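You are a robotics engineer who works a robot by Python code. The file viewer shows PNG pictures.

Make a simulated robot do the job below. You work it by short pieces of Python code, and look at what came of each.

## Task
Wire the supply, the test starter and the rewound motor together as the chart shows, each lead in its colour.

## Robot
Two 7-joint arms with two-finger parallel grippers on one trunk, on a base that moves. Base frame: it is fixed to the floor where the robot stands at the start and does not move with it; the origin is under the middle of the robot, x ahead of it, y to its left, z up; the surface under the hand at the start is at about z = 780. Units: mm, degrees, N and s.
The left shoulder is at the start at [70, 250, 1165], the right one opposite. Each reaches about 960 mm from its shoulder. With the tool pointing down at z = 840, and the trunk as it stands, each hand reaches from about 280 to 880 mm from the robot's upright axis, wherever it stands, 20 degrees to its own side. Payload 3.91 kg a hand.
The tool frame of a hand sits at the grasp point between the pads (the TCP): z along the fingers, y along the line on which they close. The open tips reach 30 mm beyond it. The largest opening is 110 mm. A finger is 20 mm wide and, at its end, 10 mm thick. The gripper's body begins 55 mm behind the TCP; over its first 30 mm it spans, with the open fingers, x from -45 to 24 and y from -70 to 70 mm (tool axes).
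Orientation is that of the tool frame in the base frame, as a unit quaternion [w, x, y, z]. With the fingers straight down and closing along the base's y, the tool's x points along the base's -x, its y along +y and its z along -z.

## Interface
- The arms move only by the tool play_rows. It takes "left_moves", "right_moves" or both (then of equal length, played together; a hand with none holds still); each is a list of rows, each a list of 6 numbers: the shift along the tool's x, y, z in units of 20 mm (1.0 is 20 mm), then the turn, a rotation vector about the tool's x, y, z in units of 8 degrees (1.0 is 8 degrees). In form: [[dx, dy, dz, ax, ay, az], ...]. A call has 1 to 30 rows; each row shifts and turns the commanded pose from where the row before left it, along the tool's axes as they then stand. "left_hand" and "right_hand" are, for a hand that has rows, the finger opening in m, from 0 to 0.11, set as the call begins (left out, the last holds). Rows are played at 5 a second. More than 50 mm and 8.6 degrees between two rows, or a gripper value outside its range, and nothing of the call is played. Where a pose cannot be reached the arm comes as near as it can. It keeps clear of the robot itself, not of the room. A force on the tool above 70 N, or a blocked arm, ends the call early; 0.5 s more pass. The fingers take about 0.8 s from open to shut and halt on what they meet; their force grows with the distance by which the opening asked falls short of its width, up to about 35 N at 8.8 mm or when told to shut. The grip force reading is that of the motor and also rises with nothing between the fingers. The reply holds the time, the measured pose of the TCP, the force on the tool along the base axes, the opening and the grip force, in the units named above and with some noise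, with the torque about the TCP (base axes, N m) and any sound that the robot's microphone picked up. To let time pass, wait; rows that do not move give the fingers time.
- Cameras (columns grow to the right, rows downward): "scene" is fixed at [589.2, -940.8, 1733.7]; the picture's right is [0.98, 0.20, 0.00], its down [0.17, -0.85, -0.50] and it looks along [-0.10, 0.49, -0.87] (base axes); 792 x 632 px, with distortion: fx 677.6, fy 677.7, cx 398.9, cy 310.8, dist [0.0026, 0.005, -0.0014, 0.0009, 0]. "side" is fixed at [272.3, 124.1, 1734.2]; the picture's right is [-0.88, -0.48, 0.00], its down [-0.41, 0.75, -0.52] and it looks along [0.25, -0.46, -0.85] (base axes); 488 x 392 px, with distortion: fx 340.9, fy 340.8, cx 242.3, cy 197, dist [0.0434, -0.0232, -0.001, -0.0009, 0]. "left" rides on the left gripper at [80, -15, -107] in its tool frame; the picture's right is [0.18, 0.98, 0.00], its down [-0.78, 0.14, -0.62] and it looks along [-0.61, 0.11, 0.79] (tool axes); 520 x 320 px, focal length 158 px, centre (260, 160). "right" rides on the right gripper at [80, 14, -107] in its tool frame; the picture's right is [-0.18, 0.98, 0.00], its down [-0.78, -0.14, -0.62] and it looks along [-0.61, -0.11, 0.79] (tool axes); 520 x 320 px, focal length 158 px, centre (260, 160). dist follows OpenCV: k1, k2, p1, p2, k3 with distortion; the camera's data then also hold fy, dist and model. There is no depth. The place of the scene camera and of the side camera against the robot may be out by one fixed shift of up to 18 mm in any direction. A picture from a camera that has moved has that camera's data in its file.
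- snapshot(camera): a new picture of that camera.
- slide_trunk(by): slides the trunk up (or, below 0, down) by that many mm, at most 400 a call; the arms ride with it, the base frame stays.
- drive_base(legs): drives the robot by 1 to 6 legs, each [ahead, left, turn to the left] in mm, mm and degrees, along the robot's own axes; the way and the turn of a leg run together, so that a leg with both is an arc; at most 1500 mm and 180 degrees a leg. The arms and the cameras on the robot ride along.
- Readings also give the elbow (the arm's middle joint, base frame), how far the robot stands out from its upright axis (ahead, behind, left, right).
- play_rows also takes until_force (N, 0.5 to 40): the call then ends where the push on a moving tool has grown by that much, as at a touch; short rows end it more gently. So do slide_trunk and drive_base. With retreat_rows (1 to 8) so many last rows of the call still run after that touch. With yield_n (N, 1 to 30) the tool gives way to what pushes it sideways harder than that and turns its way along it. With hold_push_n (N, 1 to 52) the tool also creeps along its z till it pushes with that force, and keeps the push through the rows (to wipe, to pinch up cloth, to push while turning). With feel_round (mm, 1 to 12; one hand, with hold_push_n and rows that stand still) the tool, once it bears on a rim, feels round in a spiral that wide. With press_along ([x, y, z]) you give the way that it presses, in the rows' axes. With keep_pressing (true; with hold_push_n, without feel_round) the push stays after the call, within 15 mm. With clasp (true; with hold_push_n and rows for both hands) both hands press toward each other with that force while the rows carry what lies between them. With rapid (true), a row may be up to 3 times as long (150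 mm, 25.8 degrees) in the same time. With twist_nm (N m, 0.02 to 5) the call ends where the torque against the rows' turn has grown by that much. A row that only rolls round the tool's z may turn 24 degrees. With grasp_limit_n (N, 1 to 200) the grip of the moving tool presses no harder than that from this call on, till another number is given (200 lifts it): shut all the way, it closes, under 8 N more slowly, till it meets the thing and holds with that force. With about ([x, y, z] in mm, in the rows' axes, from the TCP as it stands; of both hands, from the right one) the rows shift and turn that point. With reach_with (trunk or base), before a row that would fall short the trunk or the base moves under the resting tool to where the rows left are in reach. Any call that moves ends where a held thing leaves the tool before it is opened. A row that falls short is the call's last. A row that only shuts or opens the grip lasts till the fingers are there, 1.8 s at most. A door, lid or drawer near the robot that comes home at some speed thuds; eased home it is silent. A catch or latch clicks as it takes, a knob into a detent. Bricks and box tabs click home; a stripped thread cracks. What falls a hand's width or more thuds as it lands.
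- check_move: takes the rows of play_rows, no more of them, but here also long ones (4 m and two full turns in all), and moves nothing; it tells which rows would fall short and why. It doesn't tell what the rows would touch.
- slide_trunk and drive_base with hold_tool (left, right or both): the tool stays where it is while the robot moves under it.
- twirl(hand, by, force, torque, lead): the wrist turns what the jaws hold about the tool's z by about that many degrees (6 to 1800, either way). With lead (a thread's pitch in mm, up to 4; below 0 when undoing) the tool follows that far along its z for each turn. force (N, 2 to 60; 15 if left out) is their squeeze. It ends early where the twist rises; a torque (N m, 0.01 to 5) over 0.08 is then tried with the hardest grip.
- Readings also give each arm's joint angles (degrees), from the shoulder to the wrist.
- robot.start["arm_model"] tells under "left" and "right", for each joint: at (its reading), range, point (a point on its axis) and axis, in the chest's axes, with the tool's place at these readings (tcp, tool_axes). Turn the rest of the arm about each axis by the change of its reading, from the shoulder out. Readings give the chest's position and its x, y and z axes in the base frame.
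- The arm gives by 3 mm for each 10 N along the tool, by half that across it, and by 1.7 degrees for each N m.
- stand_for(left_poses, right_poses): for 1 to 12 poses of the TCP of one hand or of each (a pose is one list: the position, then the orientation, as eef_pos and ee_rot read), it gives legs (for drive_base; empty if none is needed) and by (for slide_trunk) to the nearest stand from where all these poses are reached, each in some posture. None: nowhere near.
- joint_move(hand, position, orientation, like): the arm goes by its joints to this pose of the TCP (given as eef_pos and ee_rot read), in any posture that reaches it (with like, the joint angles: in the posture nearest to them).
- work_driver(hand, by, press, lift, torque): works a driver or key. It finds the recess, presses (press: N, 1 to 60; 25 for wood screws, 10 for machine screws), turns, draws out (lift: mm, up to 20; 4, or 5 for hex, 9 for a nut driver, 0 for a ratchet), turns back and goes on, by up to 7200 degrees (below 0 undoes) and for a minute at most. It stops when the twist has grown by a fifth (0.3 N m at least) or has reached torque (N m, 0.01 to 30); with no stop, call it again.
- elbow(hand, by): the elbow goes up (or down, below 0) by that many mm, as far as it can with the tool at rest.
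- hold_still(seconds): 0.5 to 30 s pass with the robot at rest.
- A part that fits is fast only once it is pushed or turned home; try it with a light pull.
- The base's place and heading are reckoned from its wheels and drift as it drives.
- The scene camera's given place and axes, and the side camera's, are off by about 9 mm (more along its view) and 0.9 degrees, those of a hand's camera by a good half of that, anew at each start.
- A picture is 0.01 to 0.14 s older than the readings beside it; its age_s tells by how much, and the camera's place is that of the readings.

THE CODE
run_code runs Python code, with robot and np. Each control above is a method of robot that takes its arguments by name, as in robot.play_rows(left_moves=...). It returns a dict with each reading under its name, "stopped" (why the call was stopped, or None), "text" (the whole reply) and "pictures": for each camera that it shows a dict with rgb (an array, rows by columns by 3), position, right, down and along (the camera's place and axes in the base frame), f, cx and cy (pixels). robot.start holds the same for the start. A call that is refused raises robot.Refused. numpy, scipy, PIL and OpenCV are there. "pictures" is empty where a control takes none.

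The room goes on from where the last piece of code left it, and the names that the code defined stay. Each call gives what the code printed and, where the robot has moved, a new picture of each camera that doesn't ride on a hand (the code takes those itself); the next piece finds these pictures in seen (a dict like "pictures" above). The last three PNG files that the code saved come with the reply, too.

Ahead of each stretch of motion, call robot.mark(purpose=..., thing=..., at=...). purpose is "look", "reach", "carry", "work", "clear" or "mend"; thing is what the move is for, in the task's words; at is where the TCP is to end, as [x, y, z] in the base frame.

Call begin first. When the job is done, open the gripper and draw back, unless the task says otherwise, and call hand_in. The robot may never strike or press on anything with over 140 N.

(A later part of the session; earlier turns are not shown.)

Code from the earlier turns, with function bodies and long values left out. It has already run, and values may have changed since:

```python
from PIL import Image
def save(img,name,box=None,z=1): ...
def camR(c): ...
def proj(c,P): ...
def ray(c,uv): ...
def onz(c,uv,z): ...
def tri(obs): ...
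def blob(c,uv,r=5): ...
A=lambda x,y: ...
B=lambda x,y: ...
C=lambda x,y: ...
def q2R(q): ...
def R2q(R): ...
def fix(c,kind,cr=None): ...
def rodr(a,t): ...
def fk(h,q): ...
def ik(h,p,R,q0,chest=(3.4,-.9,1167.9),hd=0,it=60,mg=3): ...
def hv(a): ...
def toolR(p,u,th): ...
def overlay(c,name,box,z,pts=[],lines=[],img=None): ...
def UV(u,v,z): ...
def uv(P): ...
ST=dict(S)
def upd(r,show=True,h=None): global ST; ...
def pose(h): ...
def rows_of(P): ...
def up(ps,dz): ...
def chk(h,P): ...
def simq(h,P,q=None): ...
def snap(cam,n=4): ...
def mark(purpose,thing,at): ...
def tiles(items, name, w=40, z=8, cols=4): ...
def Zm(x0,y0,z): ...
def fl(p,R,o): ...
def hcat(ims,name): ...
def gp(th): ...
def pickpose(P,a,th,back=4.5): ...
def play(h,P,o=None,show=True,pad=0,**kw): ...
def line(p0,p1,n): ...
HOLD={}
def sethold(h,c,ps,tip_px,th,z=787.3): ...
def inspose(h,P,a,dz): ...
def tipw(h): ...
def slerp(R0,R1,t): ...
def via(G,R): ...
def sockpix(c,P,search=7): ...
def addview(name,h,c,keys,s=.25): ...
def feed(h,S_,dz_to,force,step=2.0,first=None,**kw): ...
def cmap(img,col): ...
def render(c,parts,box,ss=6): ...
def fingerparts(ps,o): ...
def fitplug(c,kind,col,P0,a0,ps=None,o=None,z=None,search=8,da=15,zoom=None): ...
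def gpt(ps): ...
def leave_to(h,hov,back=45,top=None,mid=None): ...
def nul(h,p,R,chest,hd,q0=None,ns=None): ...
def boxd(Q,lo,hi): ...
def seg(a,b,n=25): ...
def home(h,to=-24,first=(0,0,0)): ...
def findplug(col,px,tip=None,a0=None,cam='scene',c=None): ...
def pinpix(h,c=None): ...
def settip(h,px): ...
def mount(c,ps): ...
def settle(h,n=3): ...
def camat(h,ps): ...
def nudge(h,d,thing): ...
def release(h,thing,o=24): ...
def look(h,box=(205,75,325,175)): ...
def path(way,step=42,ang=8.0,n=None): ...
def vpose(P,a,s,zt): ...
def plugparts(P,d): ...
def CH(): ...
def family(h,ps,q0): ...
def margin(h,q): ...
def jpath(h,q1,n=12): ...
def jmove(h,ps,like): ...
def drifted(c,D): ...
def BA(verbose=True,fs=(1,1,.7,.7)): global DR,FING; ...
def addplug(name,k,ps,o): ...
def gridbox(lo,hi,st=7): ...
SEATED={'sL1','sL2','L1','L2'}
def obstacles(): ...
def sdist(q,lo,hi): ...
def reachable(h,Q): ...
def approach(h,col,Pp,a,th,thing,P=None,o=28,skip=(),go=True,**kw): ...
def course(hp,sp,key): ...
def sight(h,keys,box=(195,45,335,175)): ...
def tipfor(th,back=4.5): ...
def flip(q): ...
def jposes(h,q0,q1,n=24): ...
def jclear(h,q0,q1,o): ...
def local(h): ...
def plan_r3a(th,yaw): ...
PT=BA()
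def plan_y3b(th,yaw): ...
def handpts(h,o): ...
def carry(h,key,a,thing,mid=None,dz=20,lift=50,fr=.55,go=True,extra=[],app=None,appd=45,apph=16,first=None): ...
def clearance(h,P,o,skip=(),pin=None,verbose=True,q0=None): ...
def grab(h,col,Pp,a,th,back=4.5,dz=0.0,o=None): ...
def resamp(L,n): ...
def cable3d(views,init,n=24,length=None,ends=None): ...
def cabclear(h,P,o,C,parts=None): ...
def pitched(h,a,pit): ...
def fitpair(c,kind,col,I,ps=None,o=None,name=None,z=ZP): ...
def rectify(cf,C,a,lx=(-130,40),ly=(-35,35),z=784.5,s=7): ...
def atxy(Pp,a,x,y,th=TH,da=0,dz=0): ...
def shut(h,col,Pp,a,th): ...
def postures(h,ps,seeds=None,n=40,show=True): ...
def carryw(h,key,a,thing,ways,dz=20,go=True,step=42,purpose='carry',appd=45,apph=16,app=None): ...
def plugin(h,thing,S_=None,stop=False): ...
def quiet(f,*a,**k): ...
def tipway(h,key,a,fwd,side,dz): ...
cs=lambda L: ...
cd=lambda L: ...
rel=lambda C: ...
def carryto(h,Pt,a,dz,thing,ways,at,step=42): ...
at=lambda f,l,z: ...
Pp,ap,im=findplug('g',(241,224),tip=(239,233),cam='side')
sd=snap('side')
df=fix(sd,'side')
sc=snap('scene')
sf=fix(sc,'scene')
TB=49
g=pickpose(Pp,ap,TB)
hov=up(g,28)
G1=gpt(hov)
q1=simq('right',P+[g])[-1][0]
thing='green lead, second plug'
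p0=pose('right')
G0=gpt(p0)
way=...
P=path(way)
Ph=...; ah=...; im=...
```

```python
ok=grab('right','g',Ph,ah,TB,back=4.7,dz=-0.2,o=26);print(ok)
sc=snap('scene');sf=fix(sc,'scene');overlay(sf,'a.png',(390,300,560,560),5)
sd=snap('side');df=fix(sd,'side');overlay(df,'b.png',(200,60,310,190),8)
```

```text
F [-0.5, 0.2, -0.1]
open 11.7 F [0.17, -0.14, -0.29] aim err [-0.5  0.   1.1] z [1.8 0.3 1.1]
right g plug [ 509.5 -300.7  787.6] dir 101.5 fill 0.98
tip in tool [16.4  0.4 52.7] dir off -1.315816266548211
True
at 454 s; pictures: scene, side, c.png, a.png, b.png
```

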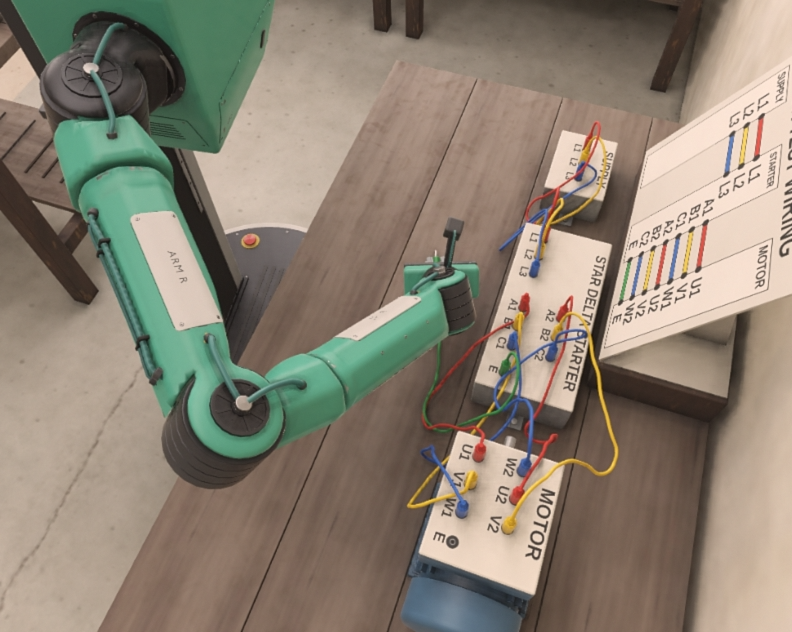

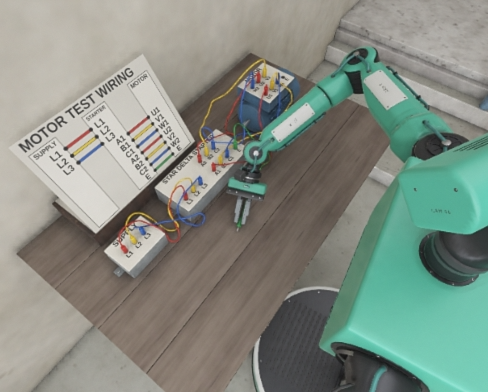

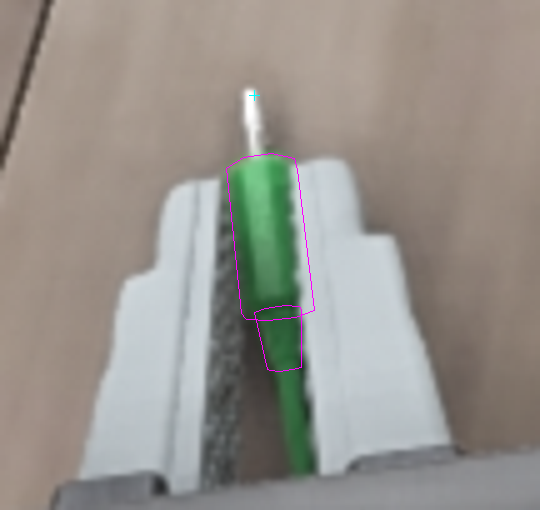

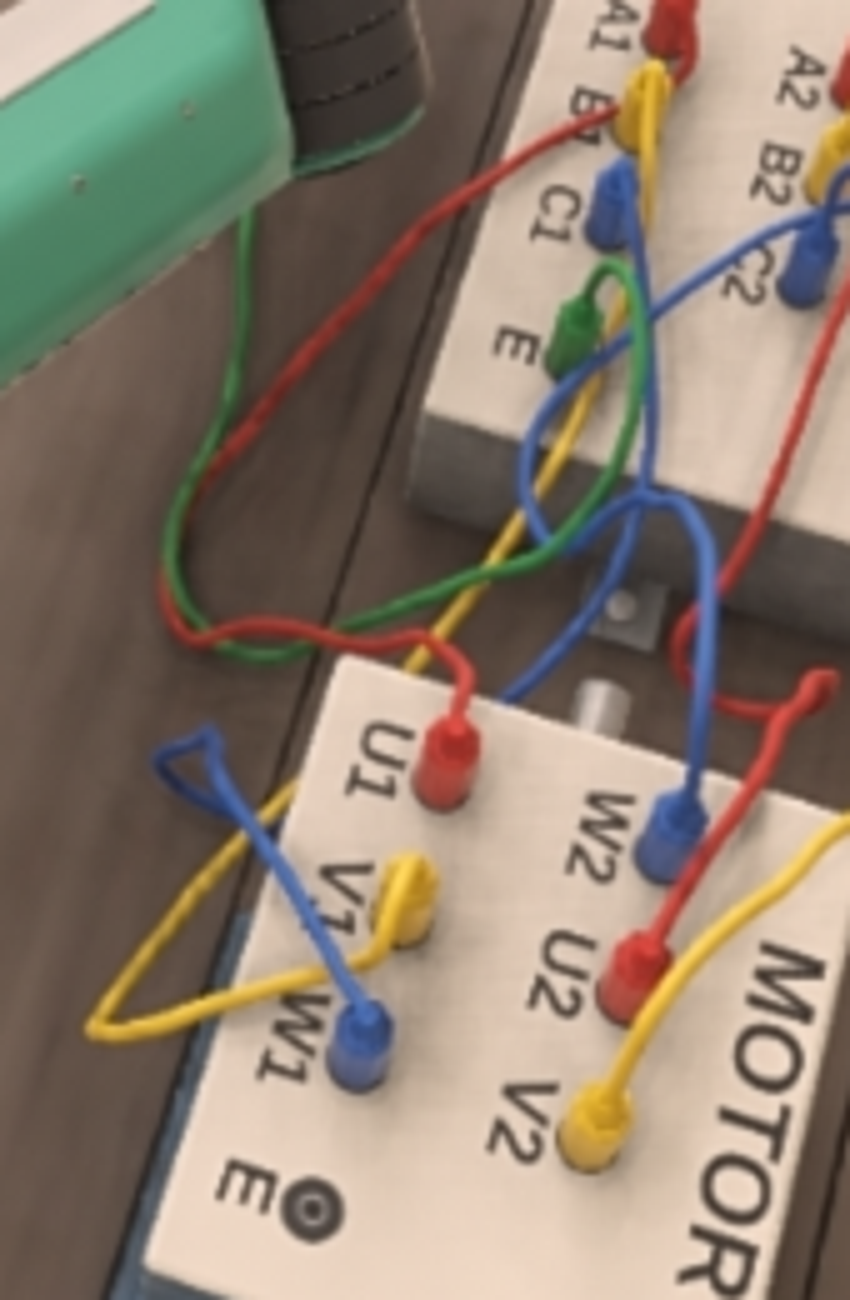

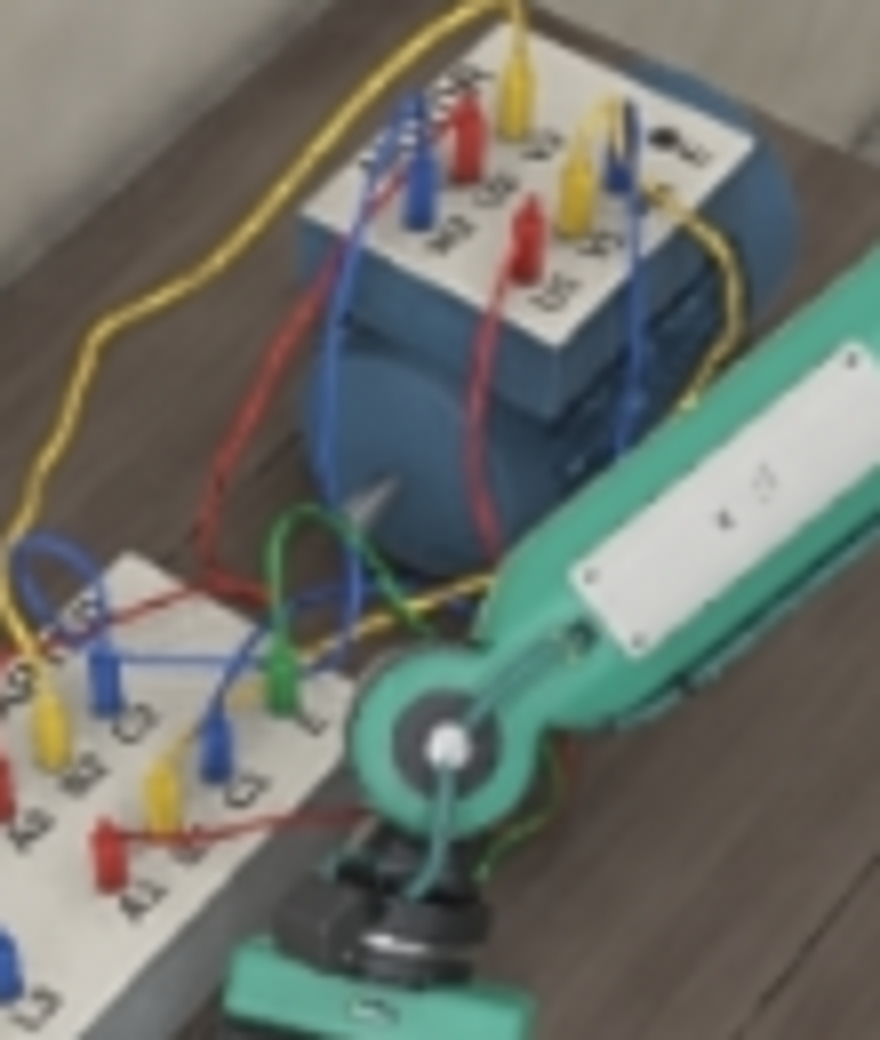

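```python
thing='green lead, plug into motor E'
print(PT['mE'],PT['W1'],PT['U1'],PT['W2'])
W=[([514,-318,870],.06),([560,-395,1020],.5),([625,-520,1115],.9),([618,-670,1105],1.0)]
for a_ in (175,170,165):
    print(a_);carryw('right','mE',a_,thing,W,dz=14,go=False,appd=14,apph=58,app=110)
```

```text
[ 601.5 -773.7  954. ] [ 606.5 -740.1  954. ] [ 615.8 -672.7  954. ] [ 668.4 -680.2  954. ]
175
clear plug/bench 7@0; plug/motor 14@24; fingers/bench 15@0; tips/plug W1 14@24; tips/neck W1 14@24 | elbow z min 1094 margin 14 min |j6| 40 end [115, 97, -114, 110, -107, 54, -157]
24 rows
170
clear plug/bench 7@0; plug/motor 14@24; fingers/bench 15@0; tips/plug W1 12@24; tips/neck W1 14@24 | elbow z min 1094 margin 22 min |j6| 40 end [116, 97, -115, 112, -112, 56, -149]
24 rows
165
clear plug/bench 7@0; plug/motor 14@24; tips/plug W1 12@24; fingers/bench 15@0; tips/neck W1 13@24 | elbow z min 1094 margin 21 min |j6| 40 end [118, 96, -117, 113, -117, 58, -141]
24 rows
at 454 s; pictures: scene, side
```

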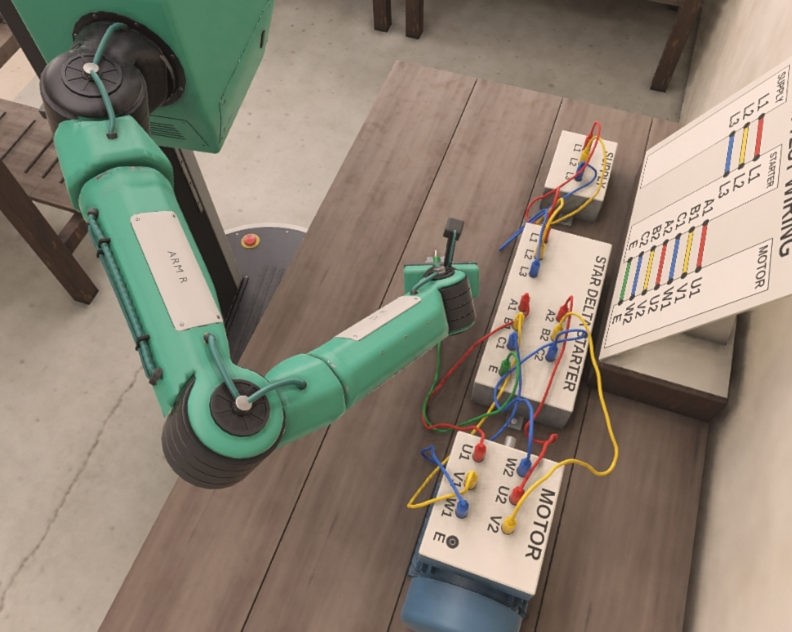

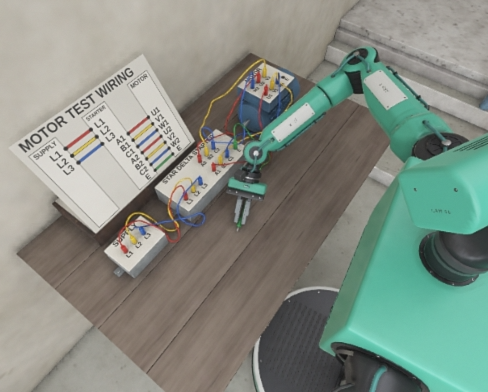

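```python
ok=carryw('right','mE',172,thing,W,dz=14,appd=14,apph=58,app=110)
if ok: sight('right',['mE'])
```

```text
clear plug/bench 7@0; plug/motor 14@24; fingers/bench 15@0; tips/plug W1 13@24; tips/neck W1 14@24 | elbow z min 1094 margin 19 min |j6| 40 end [116, 97, -115, 111, -110, 55, -152]
24 rows
right t 459.8 p [575.9, -771.9, 1016.7] F [0.0, 0.3, -0.5] open 11.7 grip 34.7 q [115, 98, -114, 112, -110, 54, -152]
mE shift [0.4 0.4] contrast 121 r 6.7 sd 0.10
pin px [259.6 111. ] tip in tool [16.4 -0.2 52.7] cost 31.1
pin fit taken
tip-socket [-2.1  0.4 11.3] drift [ 1.3  1.7 -1. ]
at 460 s; pictures: scene, side, a.png, b.png
```

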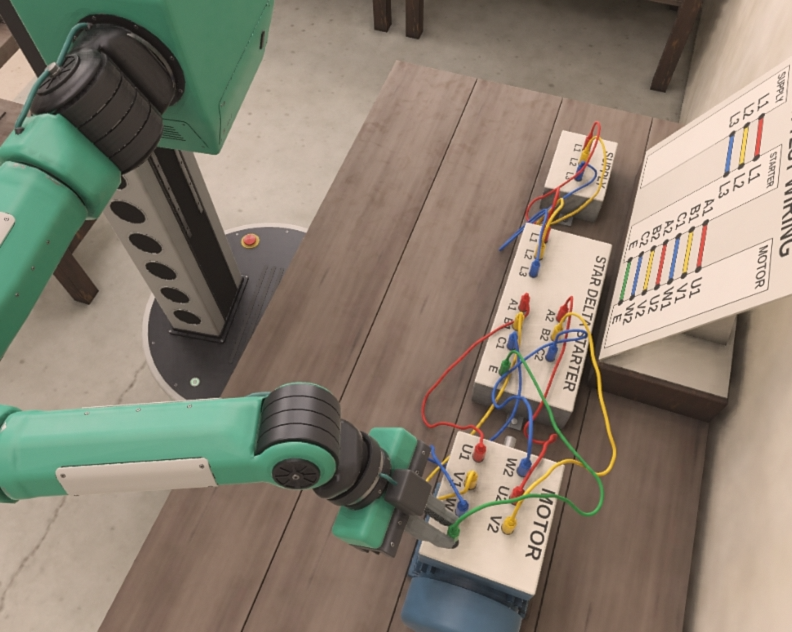

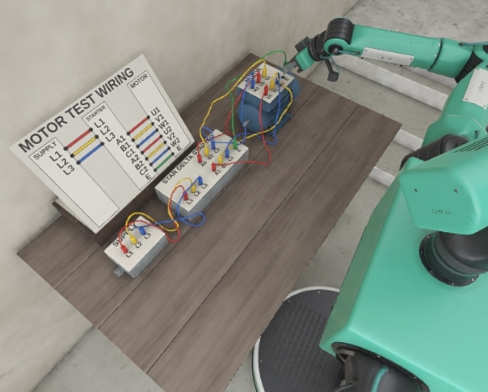

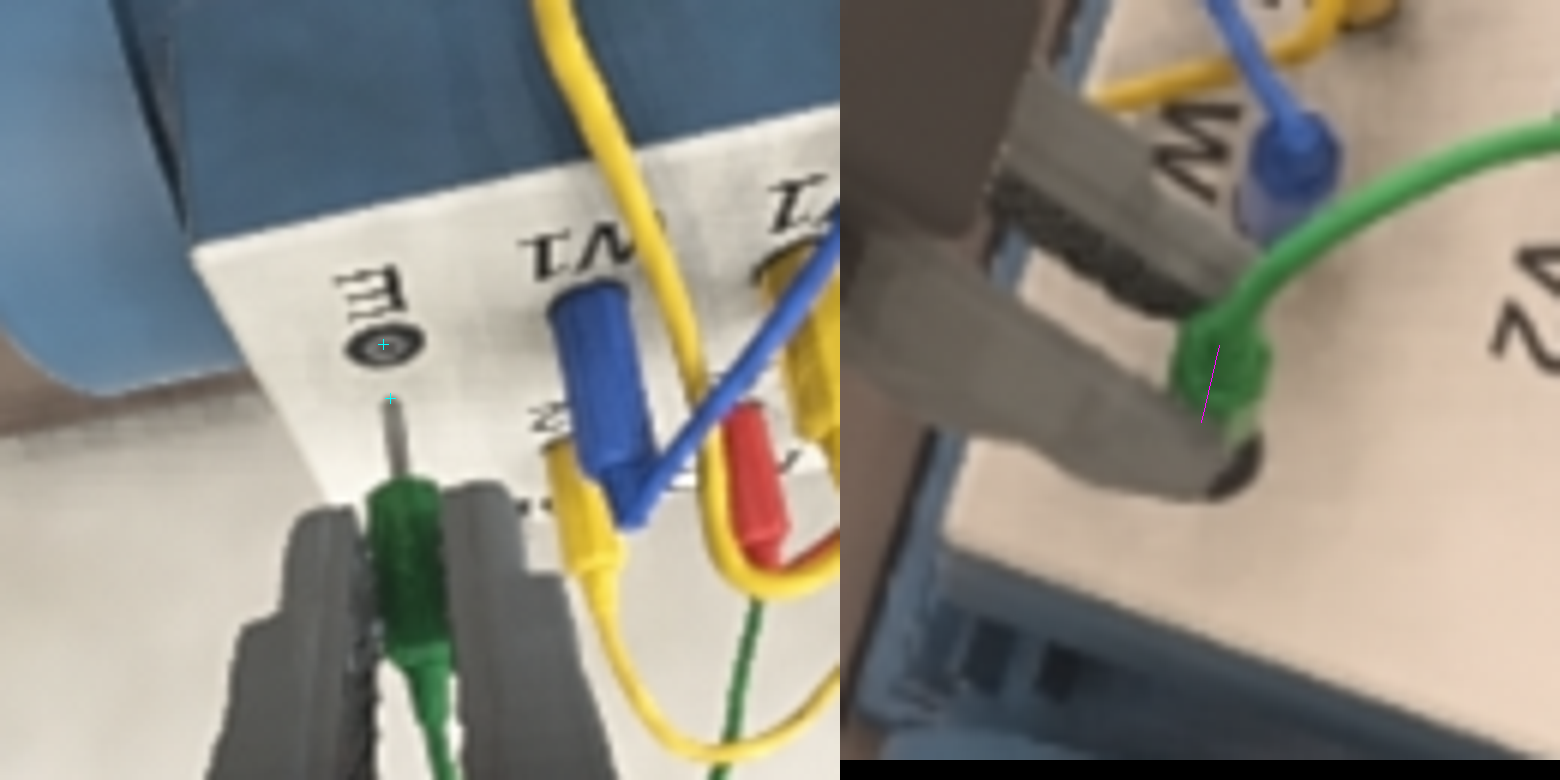

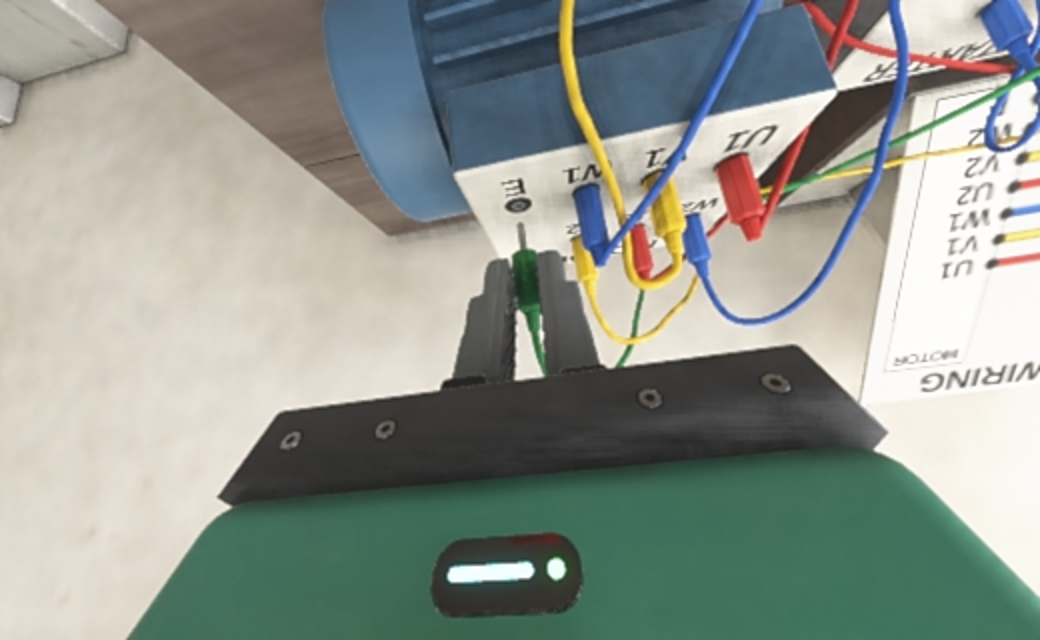

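```python
ok=plugin('right',thing);print(ok);look('right')
```

```text
socket offset [0.6 0.3 0.2] res 0.04
above [-0.6  0.5  5. ] [-0.  -1.9  4.1] side shift [0.5]
tip-socket [-0.3 -1.9 -6.9]
F [-2.2  0.8  2.6] None
tip-socket [  0.3  -1.4 -15.3]
F [-1.5, -1.9, 13.9] heard snap None
pull [-1.96, 1.08, 4.77] tip-socket [  0.1  -1.3 -15.2] heard None
True
at 465 s; pictures: scene, side, a.png
```

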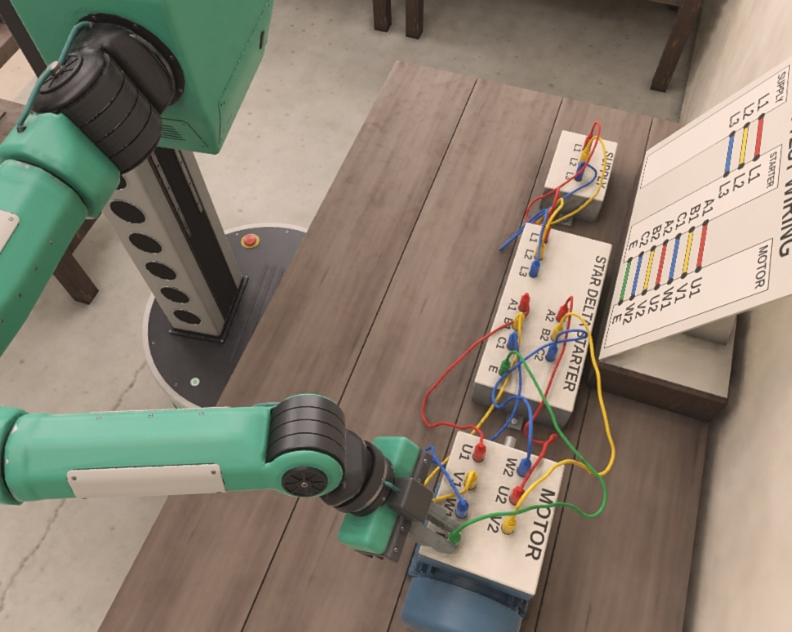

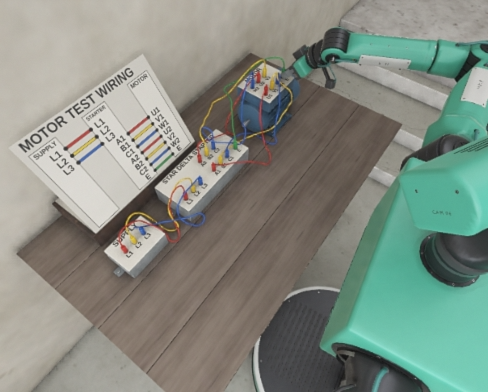

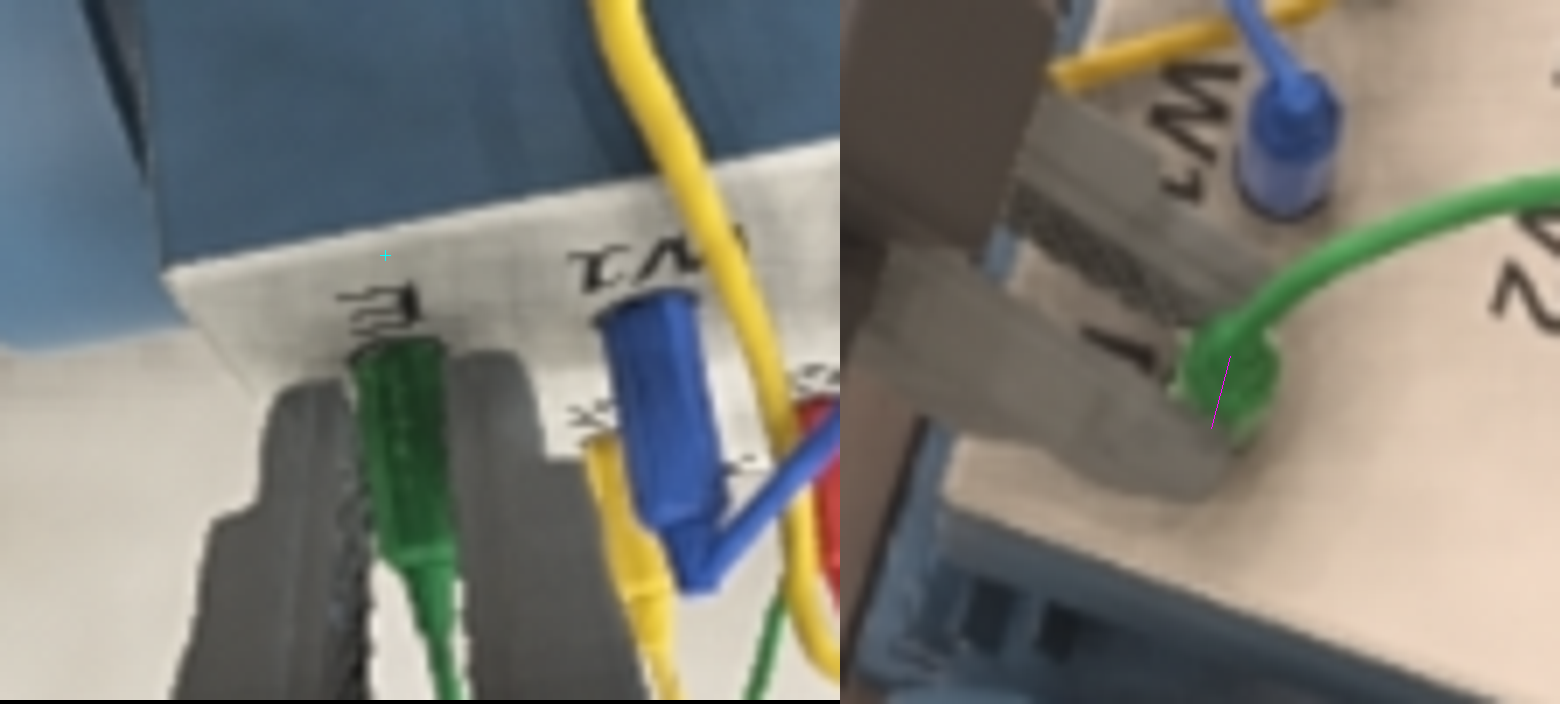

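```python
print(sorted(SEATED),len(SEATED))
def ring(P,z,r=7):
    t=np.linspace(0,2*np.pi,25);return np.c_[P[0]+r*np.cos(t),P[1]+r*np.sin(t),np.full(25,P[2]+z)]
ch=fix(HOLD['right']['hov'],'right')
keys=['U1','V1','W1','W2','U2','V2']
L=[ring(PT[k],z) for k in keys for z in (0.8,29.4)]
overlay(ch,'a.png',(275,60,395,160),12,lines=L)
overlay(ch,'b.png',(275,60,395,160),12)
```

```text
['A1', 'A2', 'B1', 'B2', 'C1', 'C2', 'E', 'L1', 'L2', 'L3', 'U1', 'U2', 'V1', 'V2', 'W1', 'W2', 'mE', 'sL1', 'sL2', 'sL3'] 20
at 465 s; pictures: a.png, b.png
```

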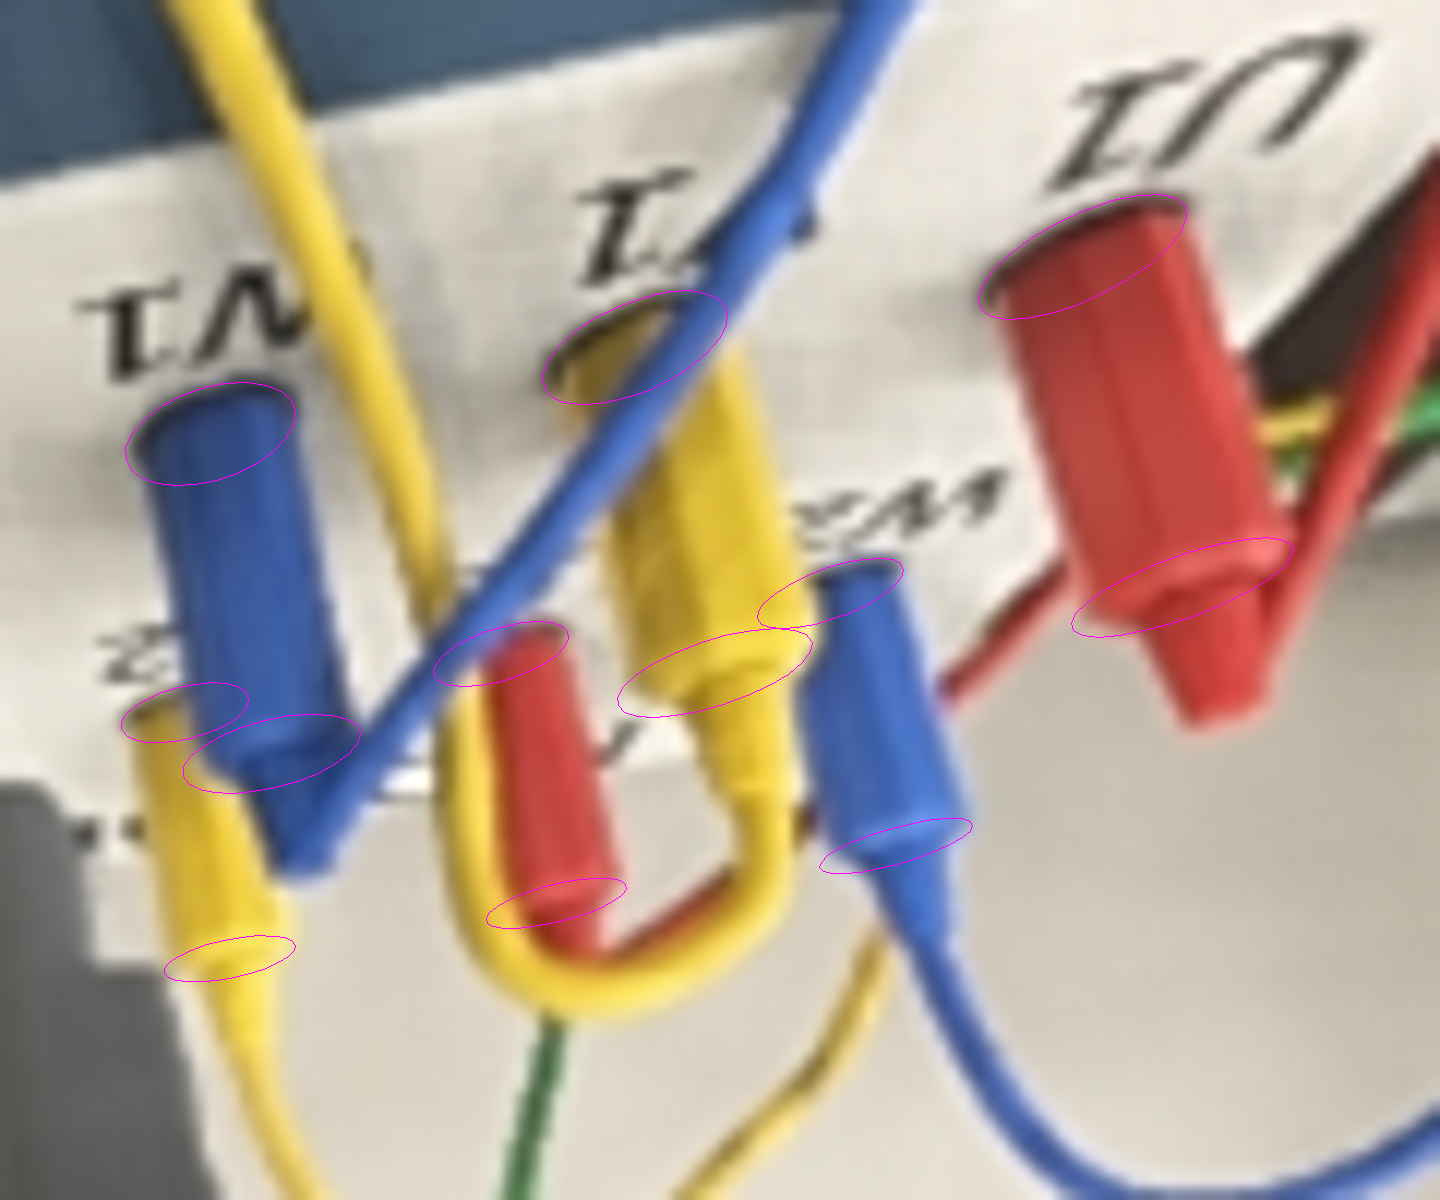

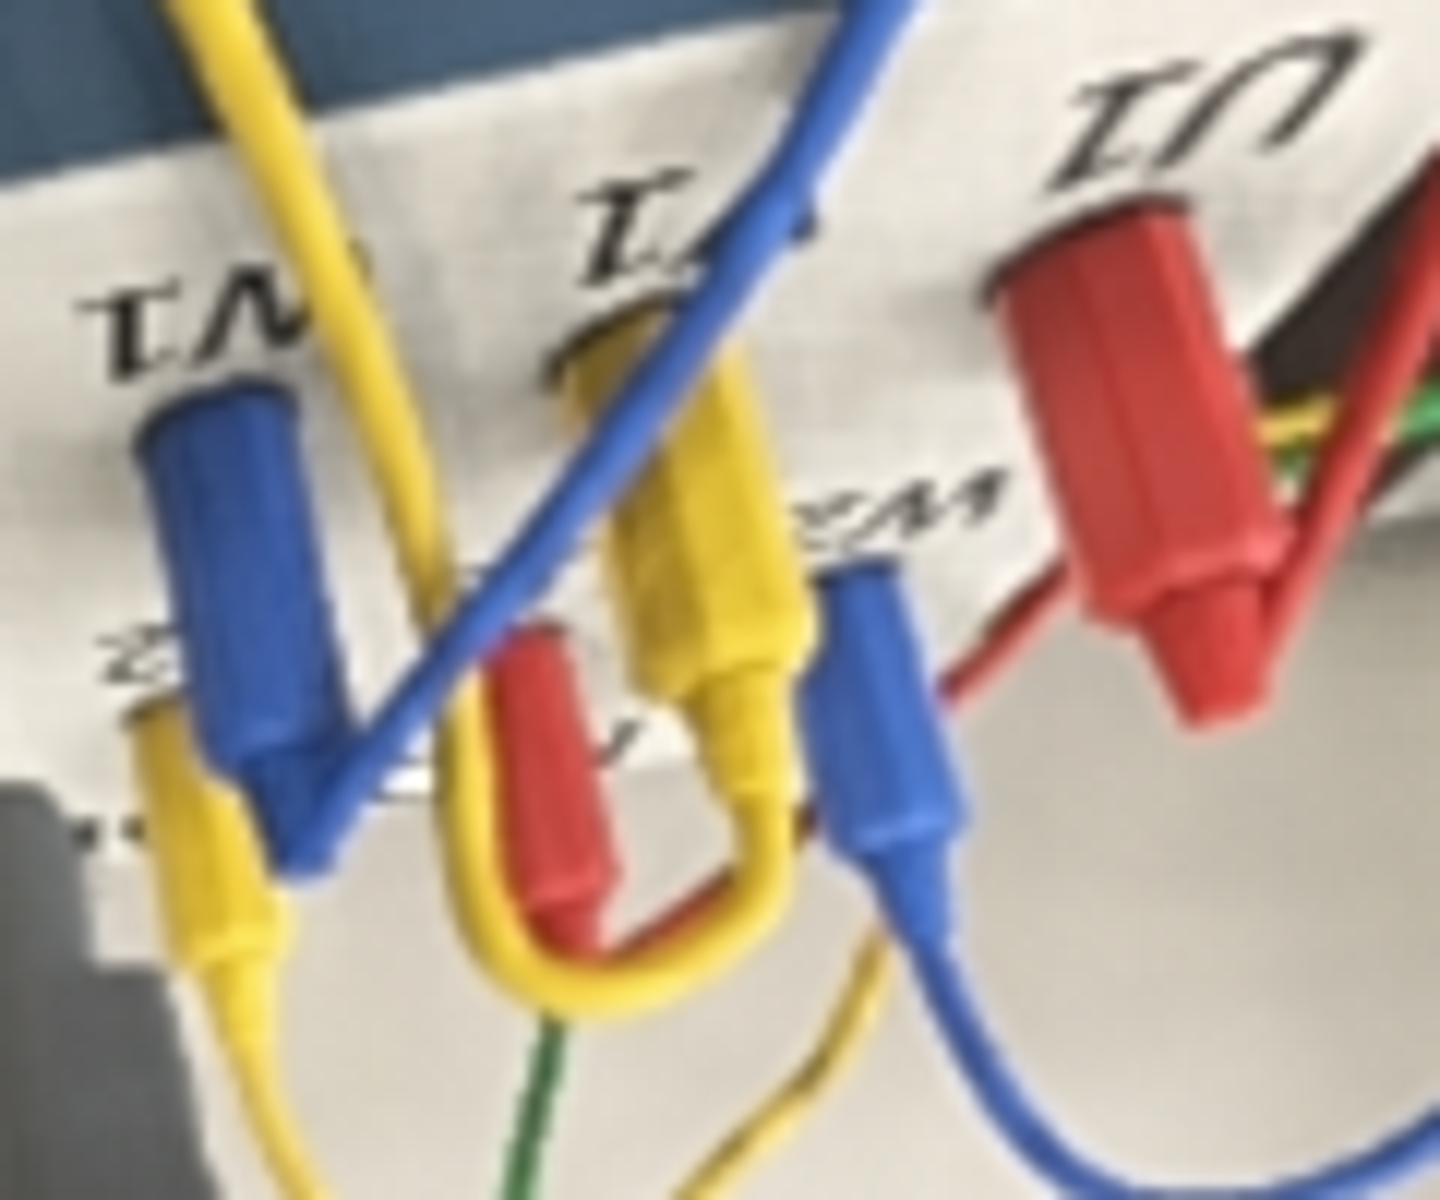

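```python
release('right',thing,18)
p0=pose('right');G0=gpt(p0)
P=path([p0,via(G0-p0[1][:,2]*62,p0[1]),via(G0-p0[1][:,2]*150+np.array([-30,0,0]),p0[1])])
if clearance('right',P,18,skip=('mE',)) and reachable('right',P):
    mark('clear',thing,P[-1][0]);r=play('right',P)
c=settle('right');sc=snap('scene');sf=fix(sc,'scene');sd=snap('side');df=fix(sd,'side')
overlay(sf,'a.png',(470,105,640,295),6)
overlay(sf,'b.png',(400,280,630,570),4.5)
overlay(df,'c.png',(95,40,315,290),5)
```

```text
open 18.3 [0.6, 0.0, -0.1] None
clear fingers/neck W1 6@0; fingers/plug W1 7@0; tips/motor 6@0; tips/plug W1 8@1; tips/neck W1 11@1 | elbow z min 1096 margin 12 min |j6| 50 end [119, 114, -96, 126, -101, 75, -160]
right t 467.5 p [452.0, -759.3, 1101.6] F [0.4, -0.6, 0.1] open 18.3 grip 0.2 q [119, 114, -96, 126, -101, 75, -160]
at 467 s; pictures: scene, side, a.png, b.png, c.png
```

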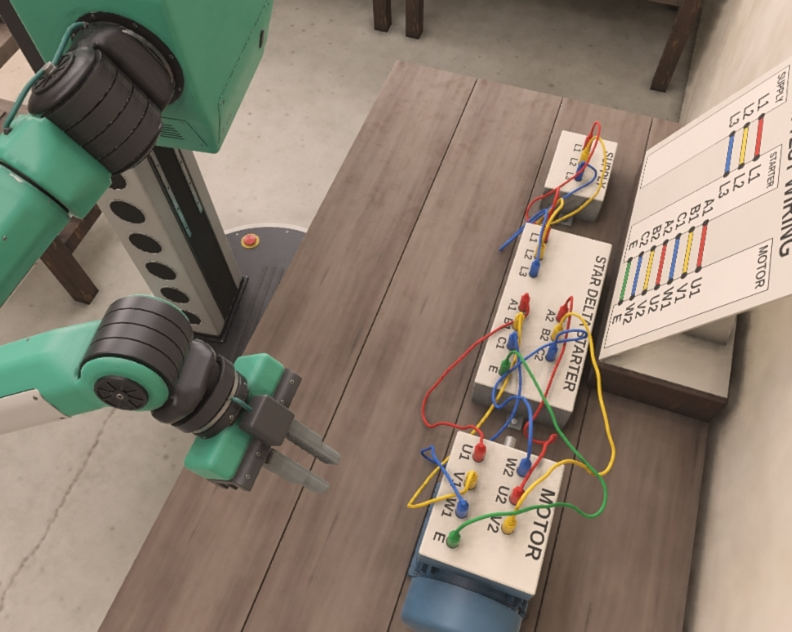

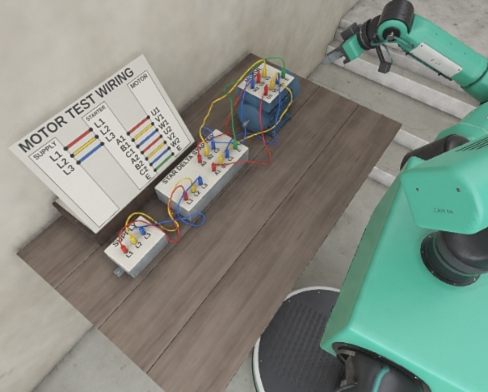

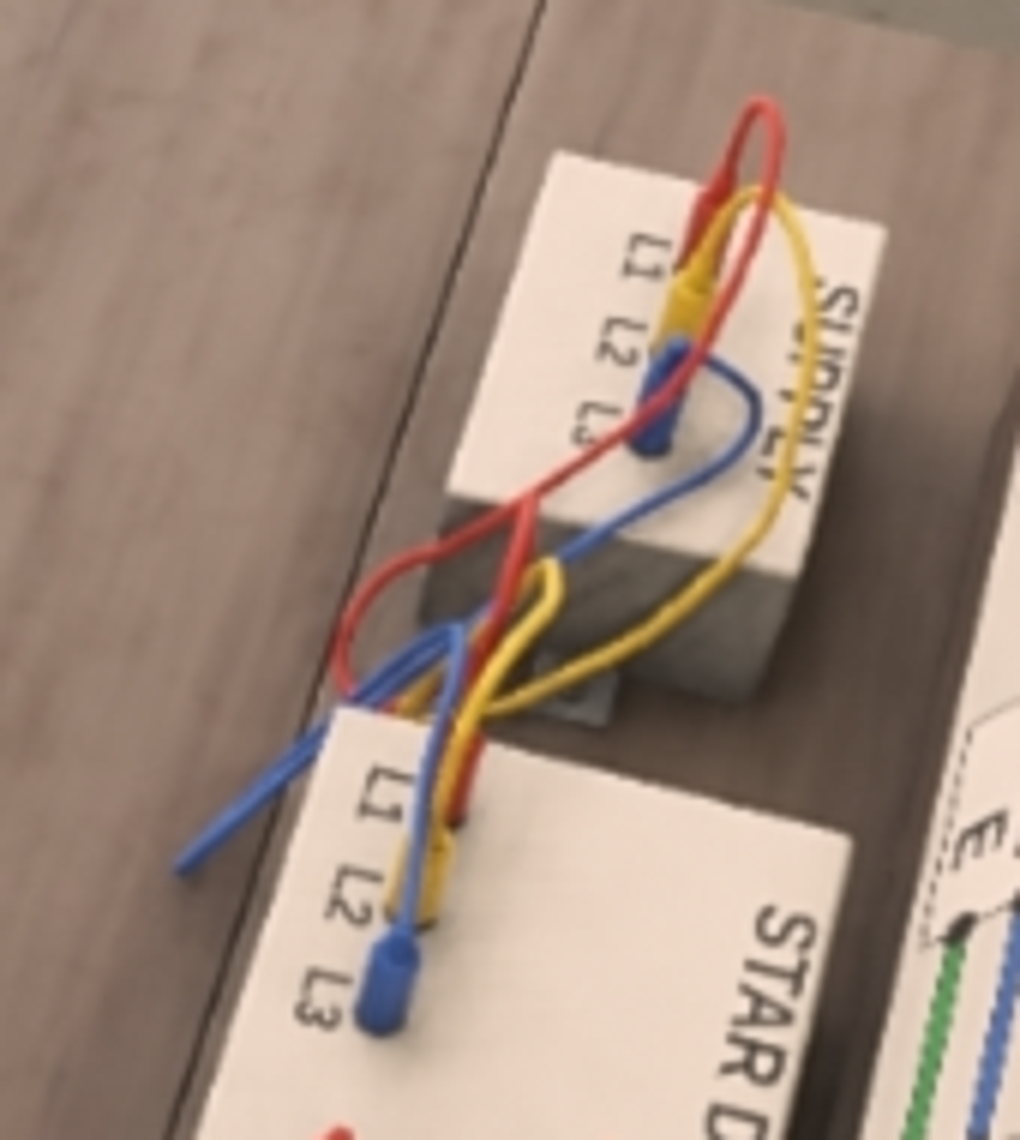

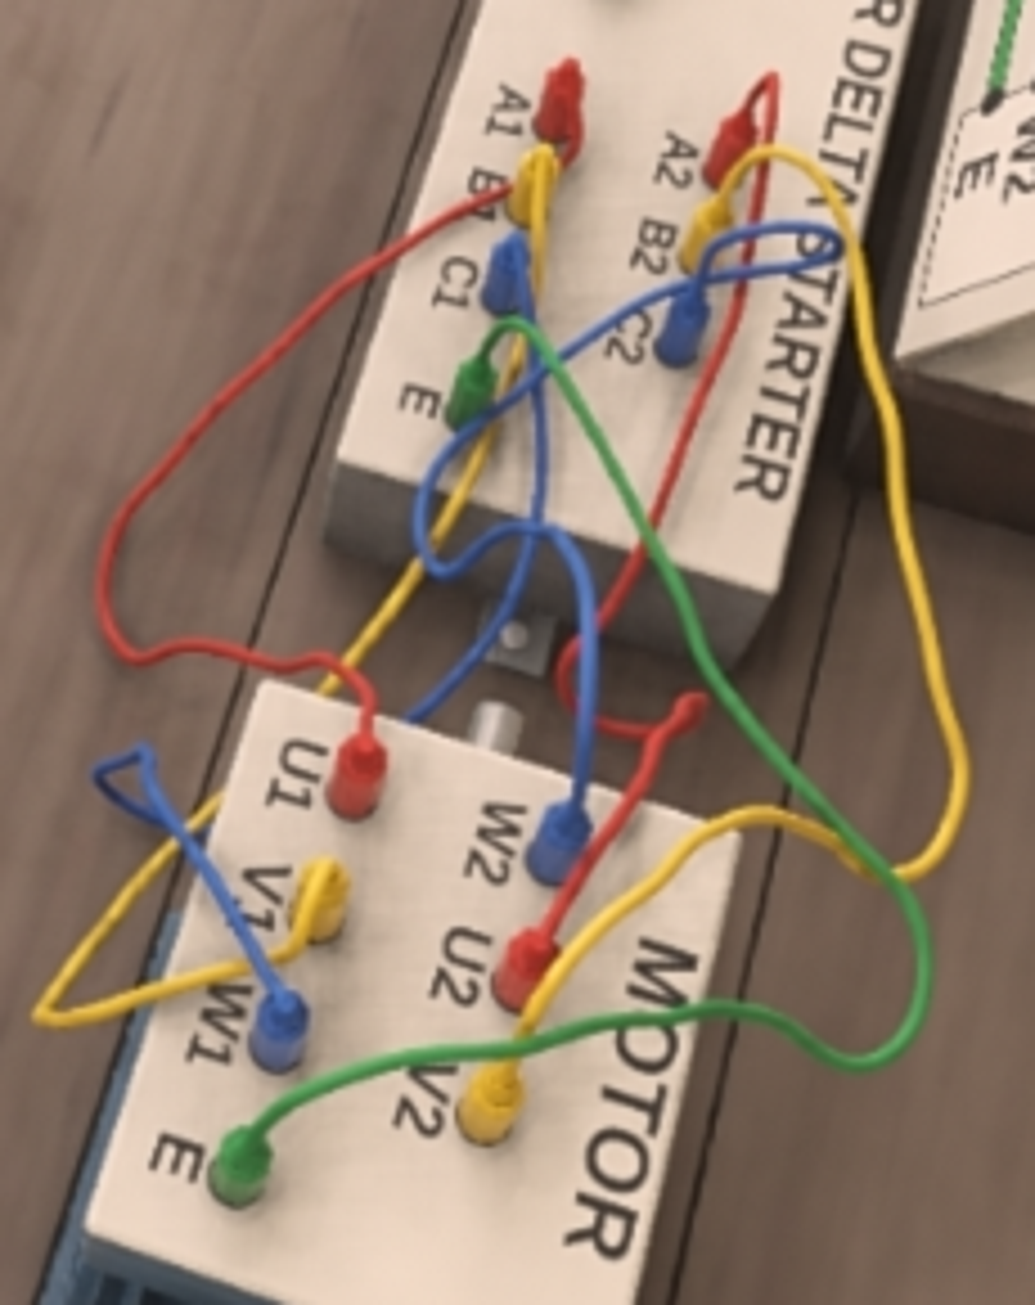

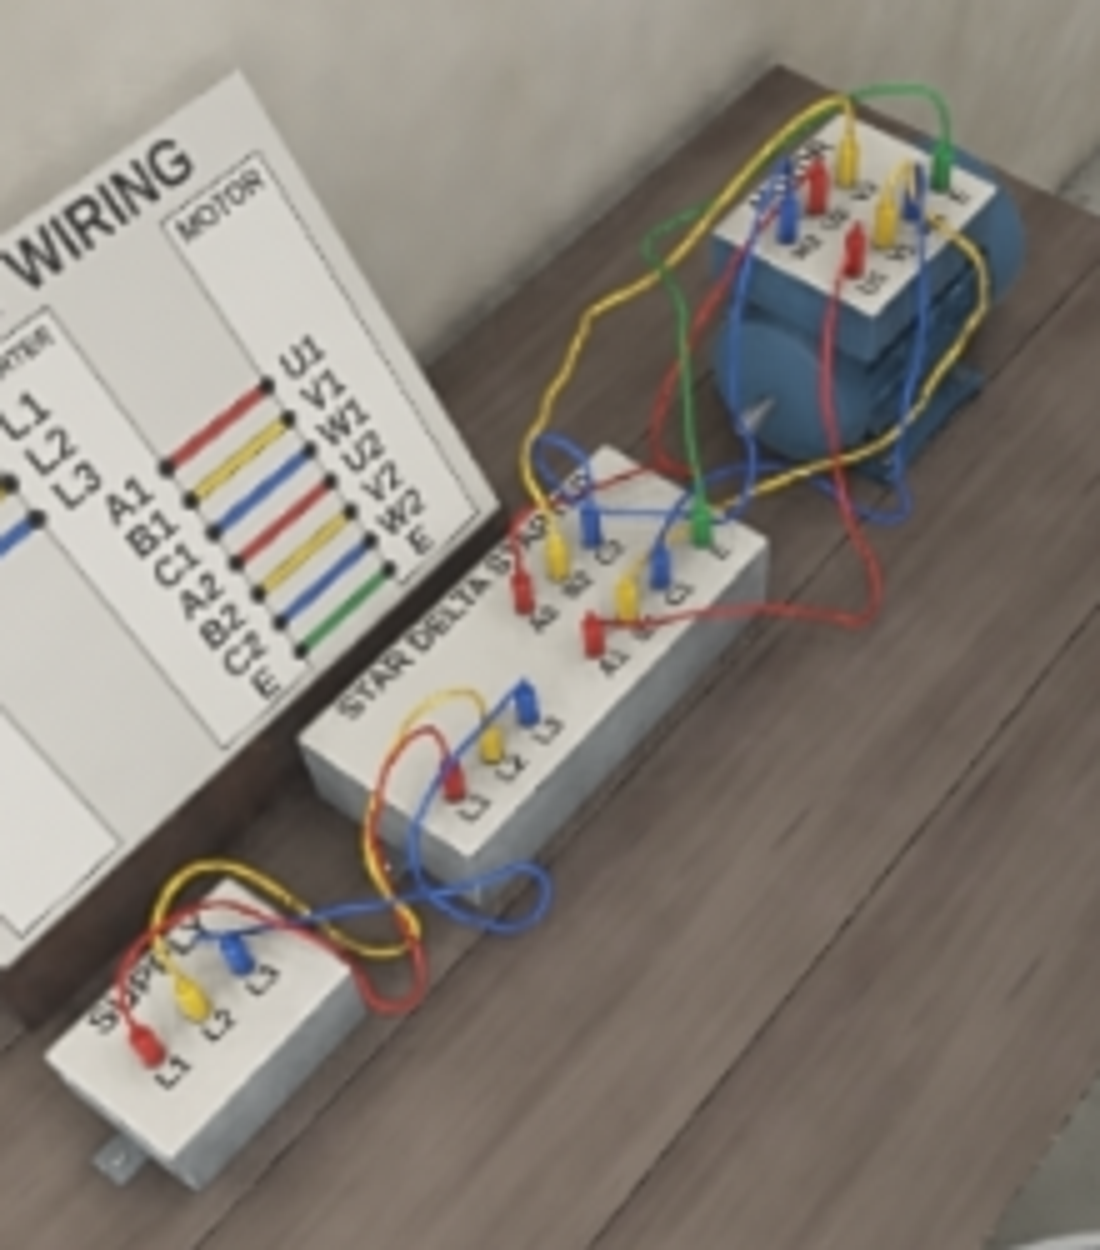

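```python
sc=snap('scene',6);sf=fix(sc,'scene')
ims=[]
for ks,box in ((['sL1','sL2','sL3'],(560,125,610,190)),(['L1','L2','L3'],(515,218,565,283)),(['A1','B1','C1','E','A2','B2','C2'],(492,288,580,380))):
    L=[ring(PT[k],z) for k in ks for z in (0.8,29.4)]
    ims.append(overlay(sf,None,box,9,lines=L))
hcat(ims,'a.png')
s0=robot.start['pictures']['scene']['rgb'];hcat([Image.fromarray(np.asarray(s0).astype(np.uint8)),Image.fromarray(np.asarray(sc['rgb']).astype(np.uint8))],'b.png')
cl=settle('left');cr_=settle('right');hcat([overlay(fix(cl,'left'),None,(0,0,520,320),1.6),overlay(fix(cr_,'right'),None,(0,0,520,320),1.6)],'c.png')
```

```text
at 467 s; pictures: a.png, b.png, c.png
```

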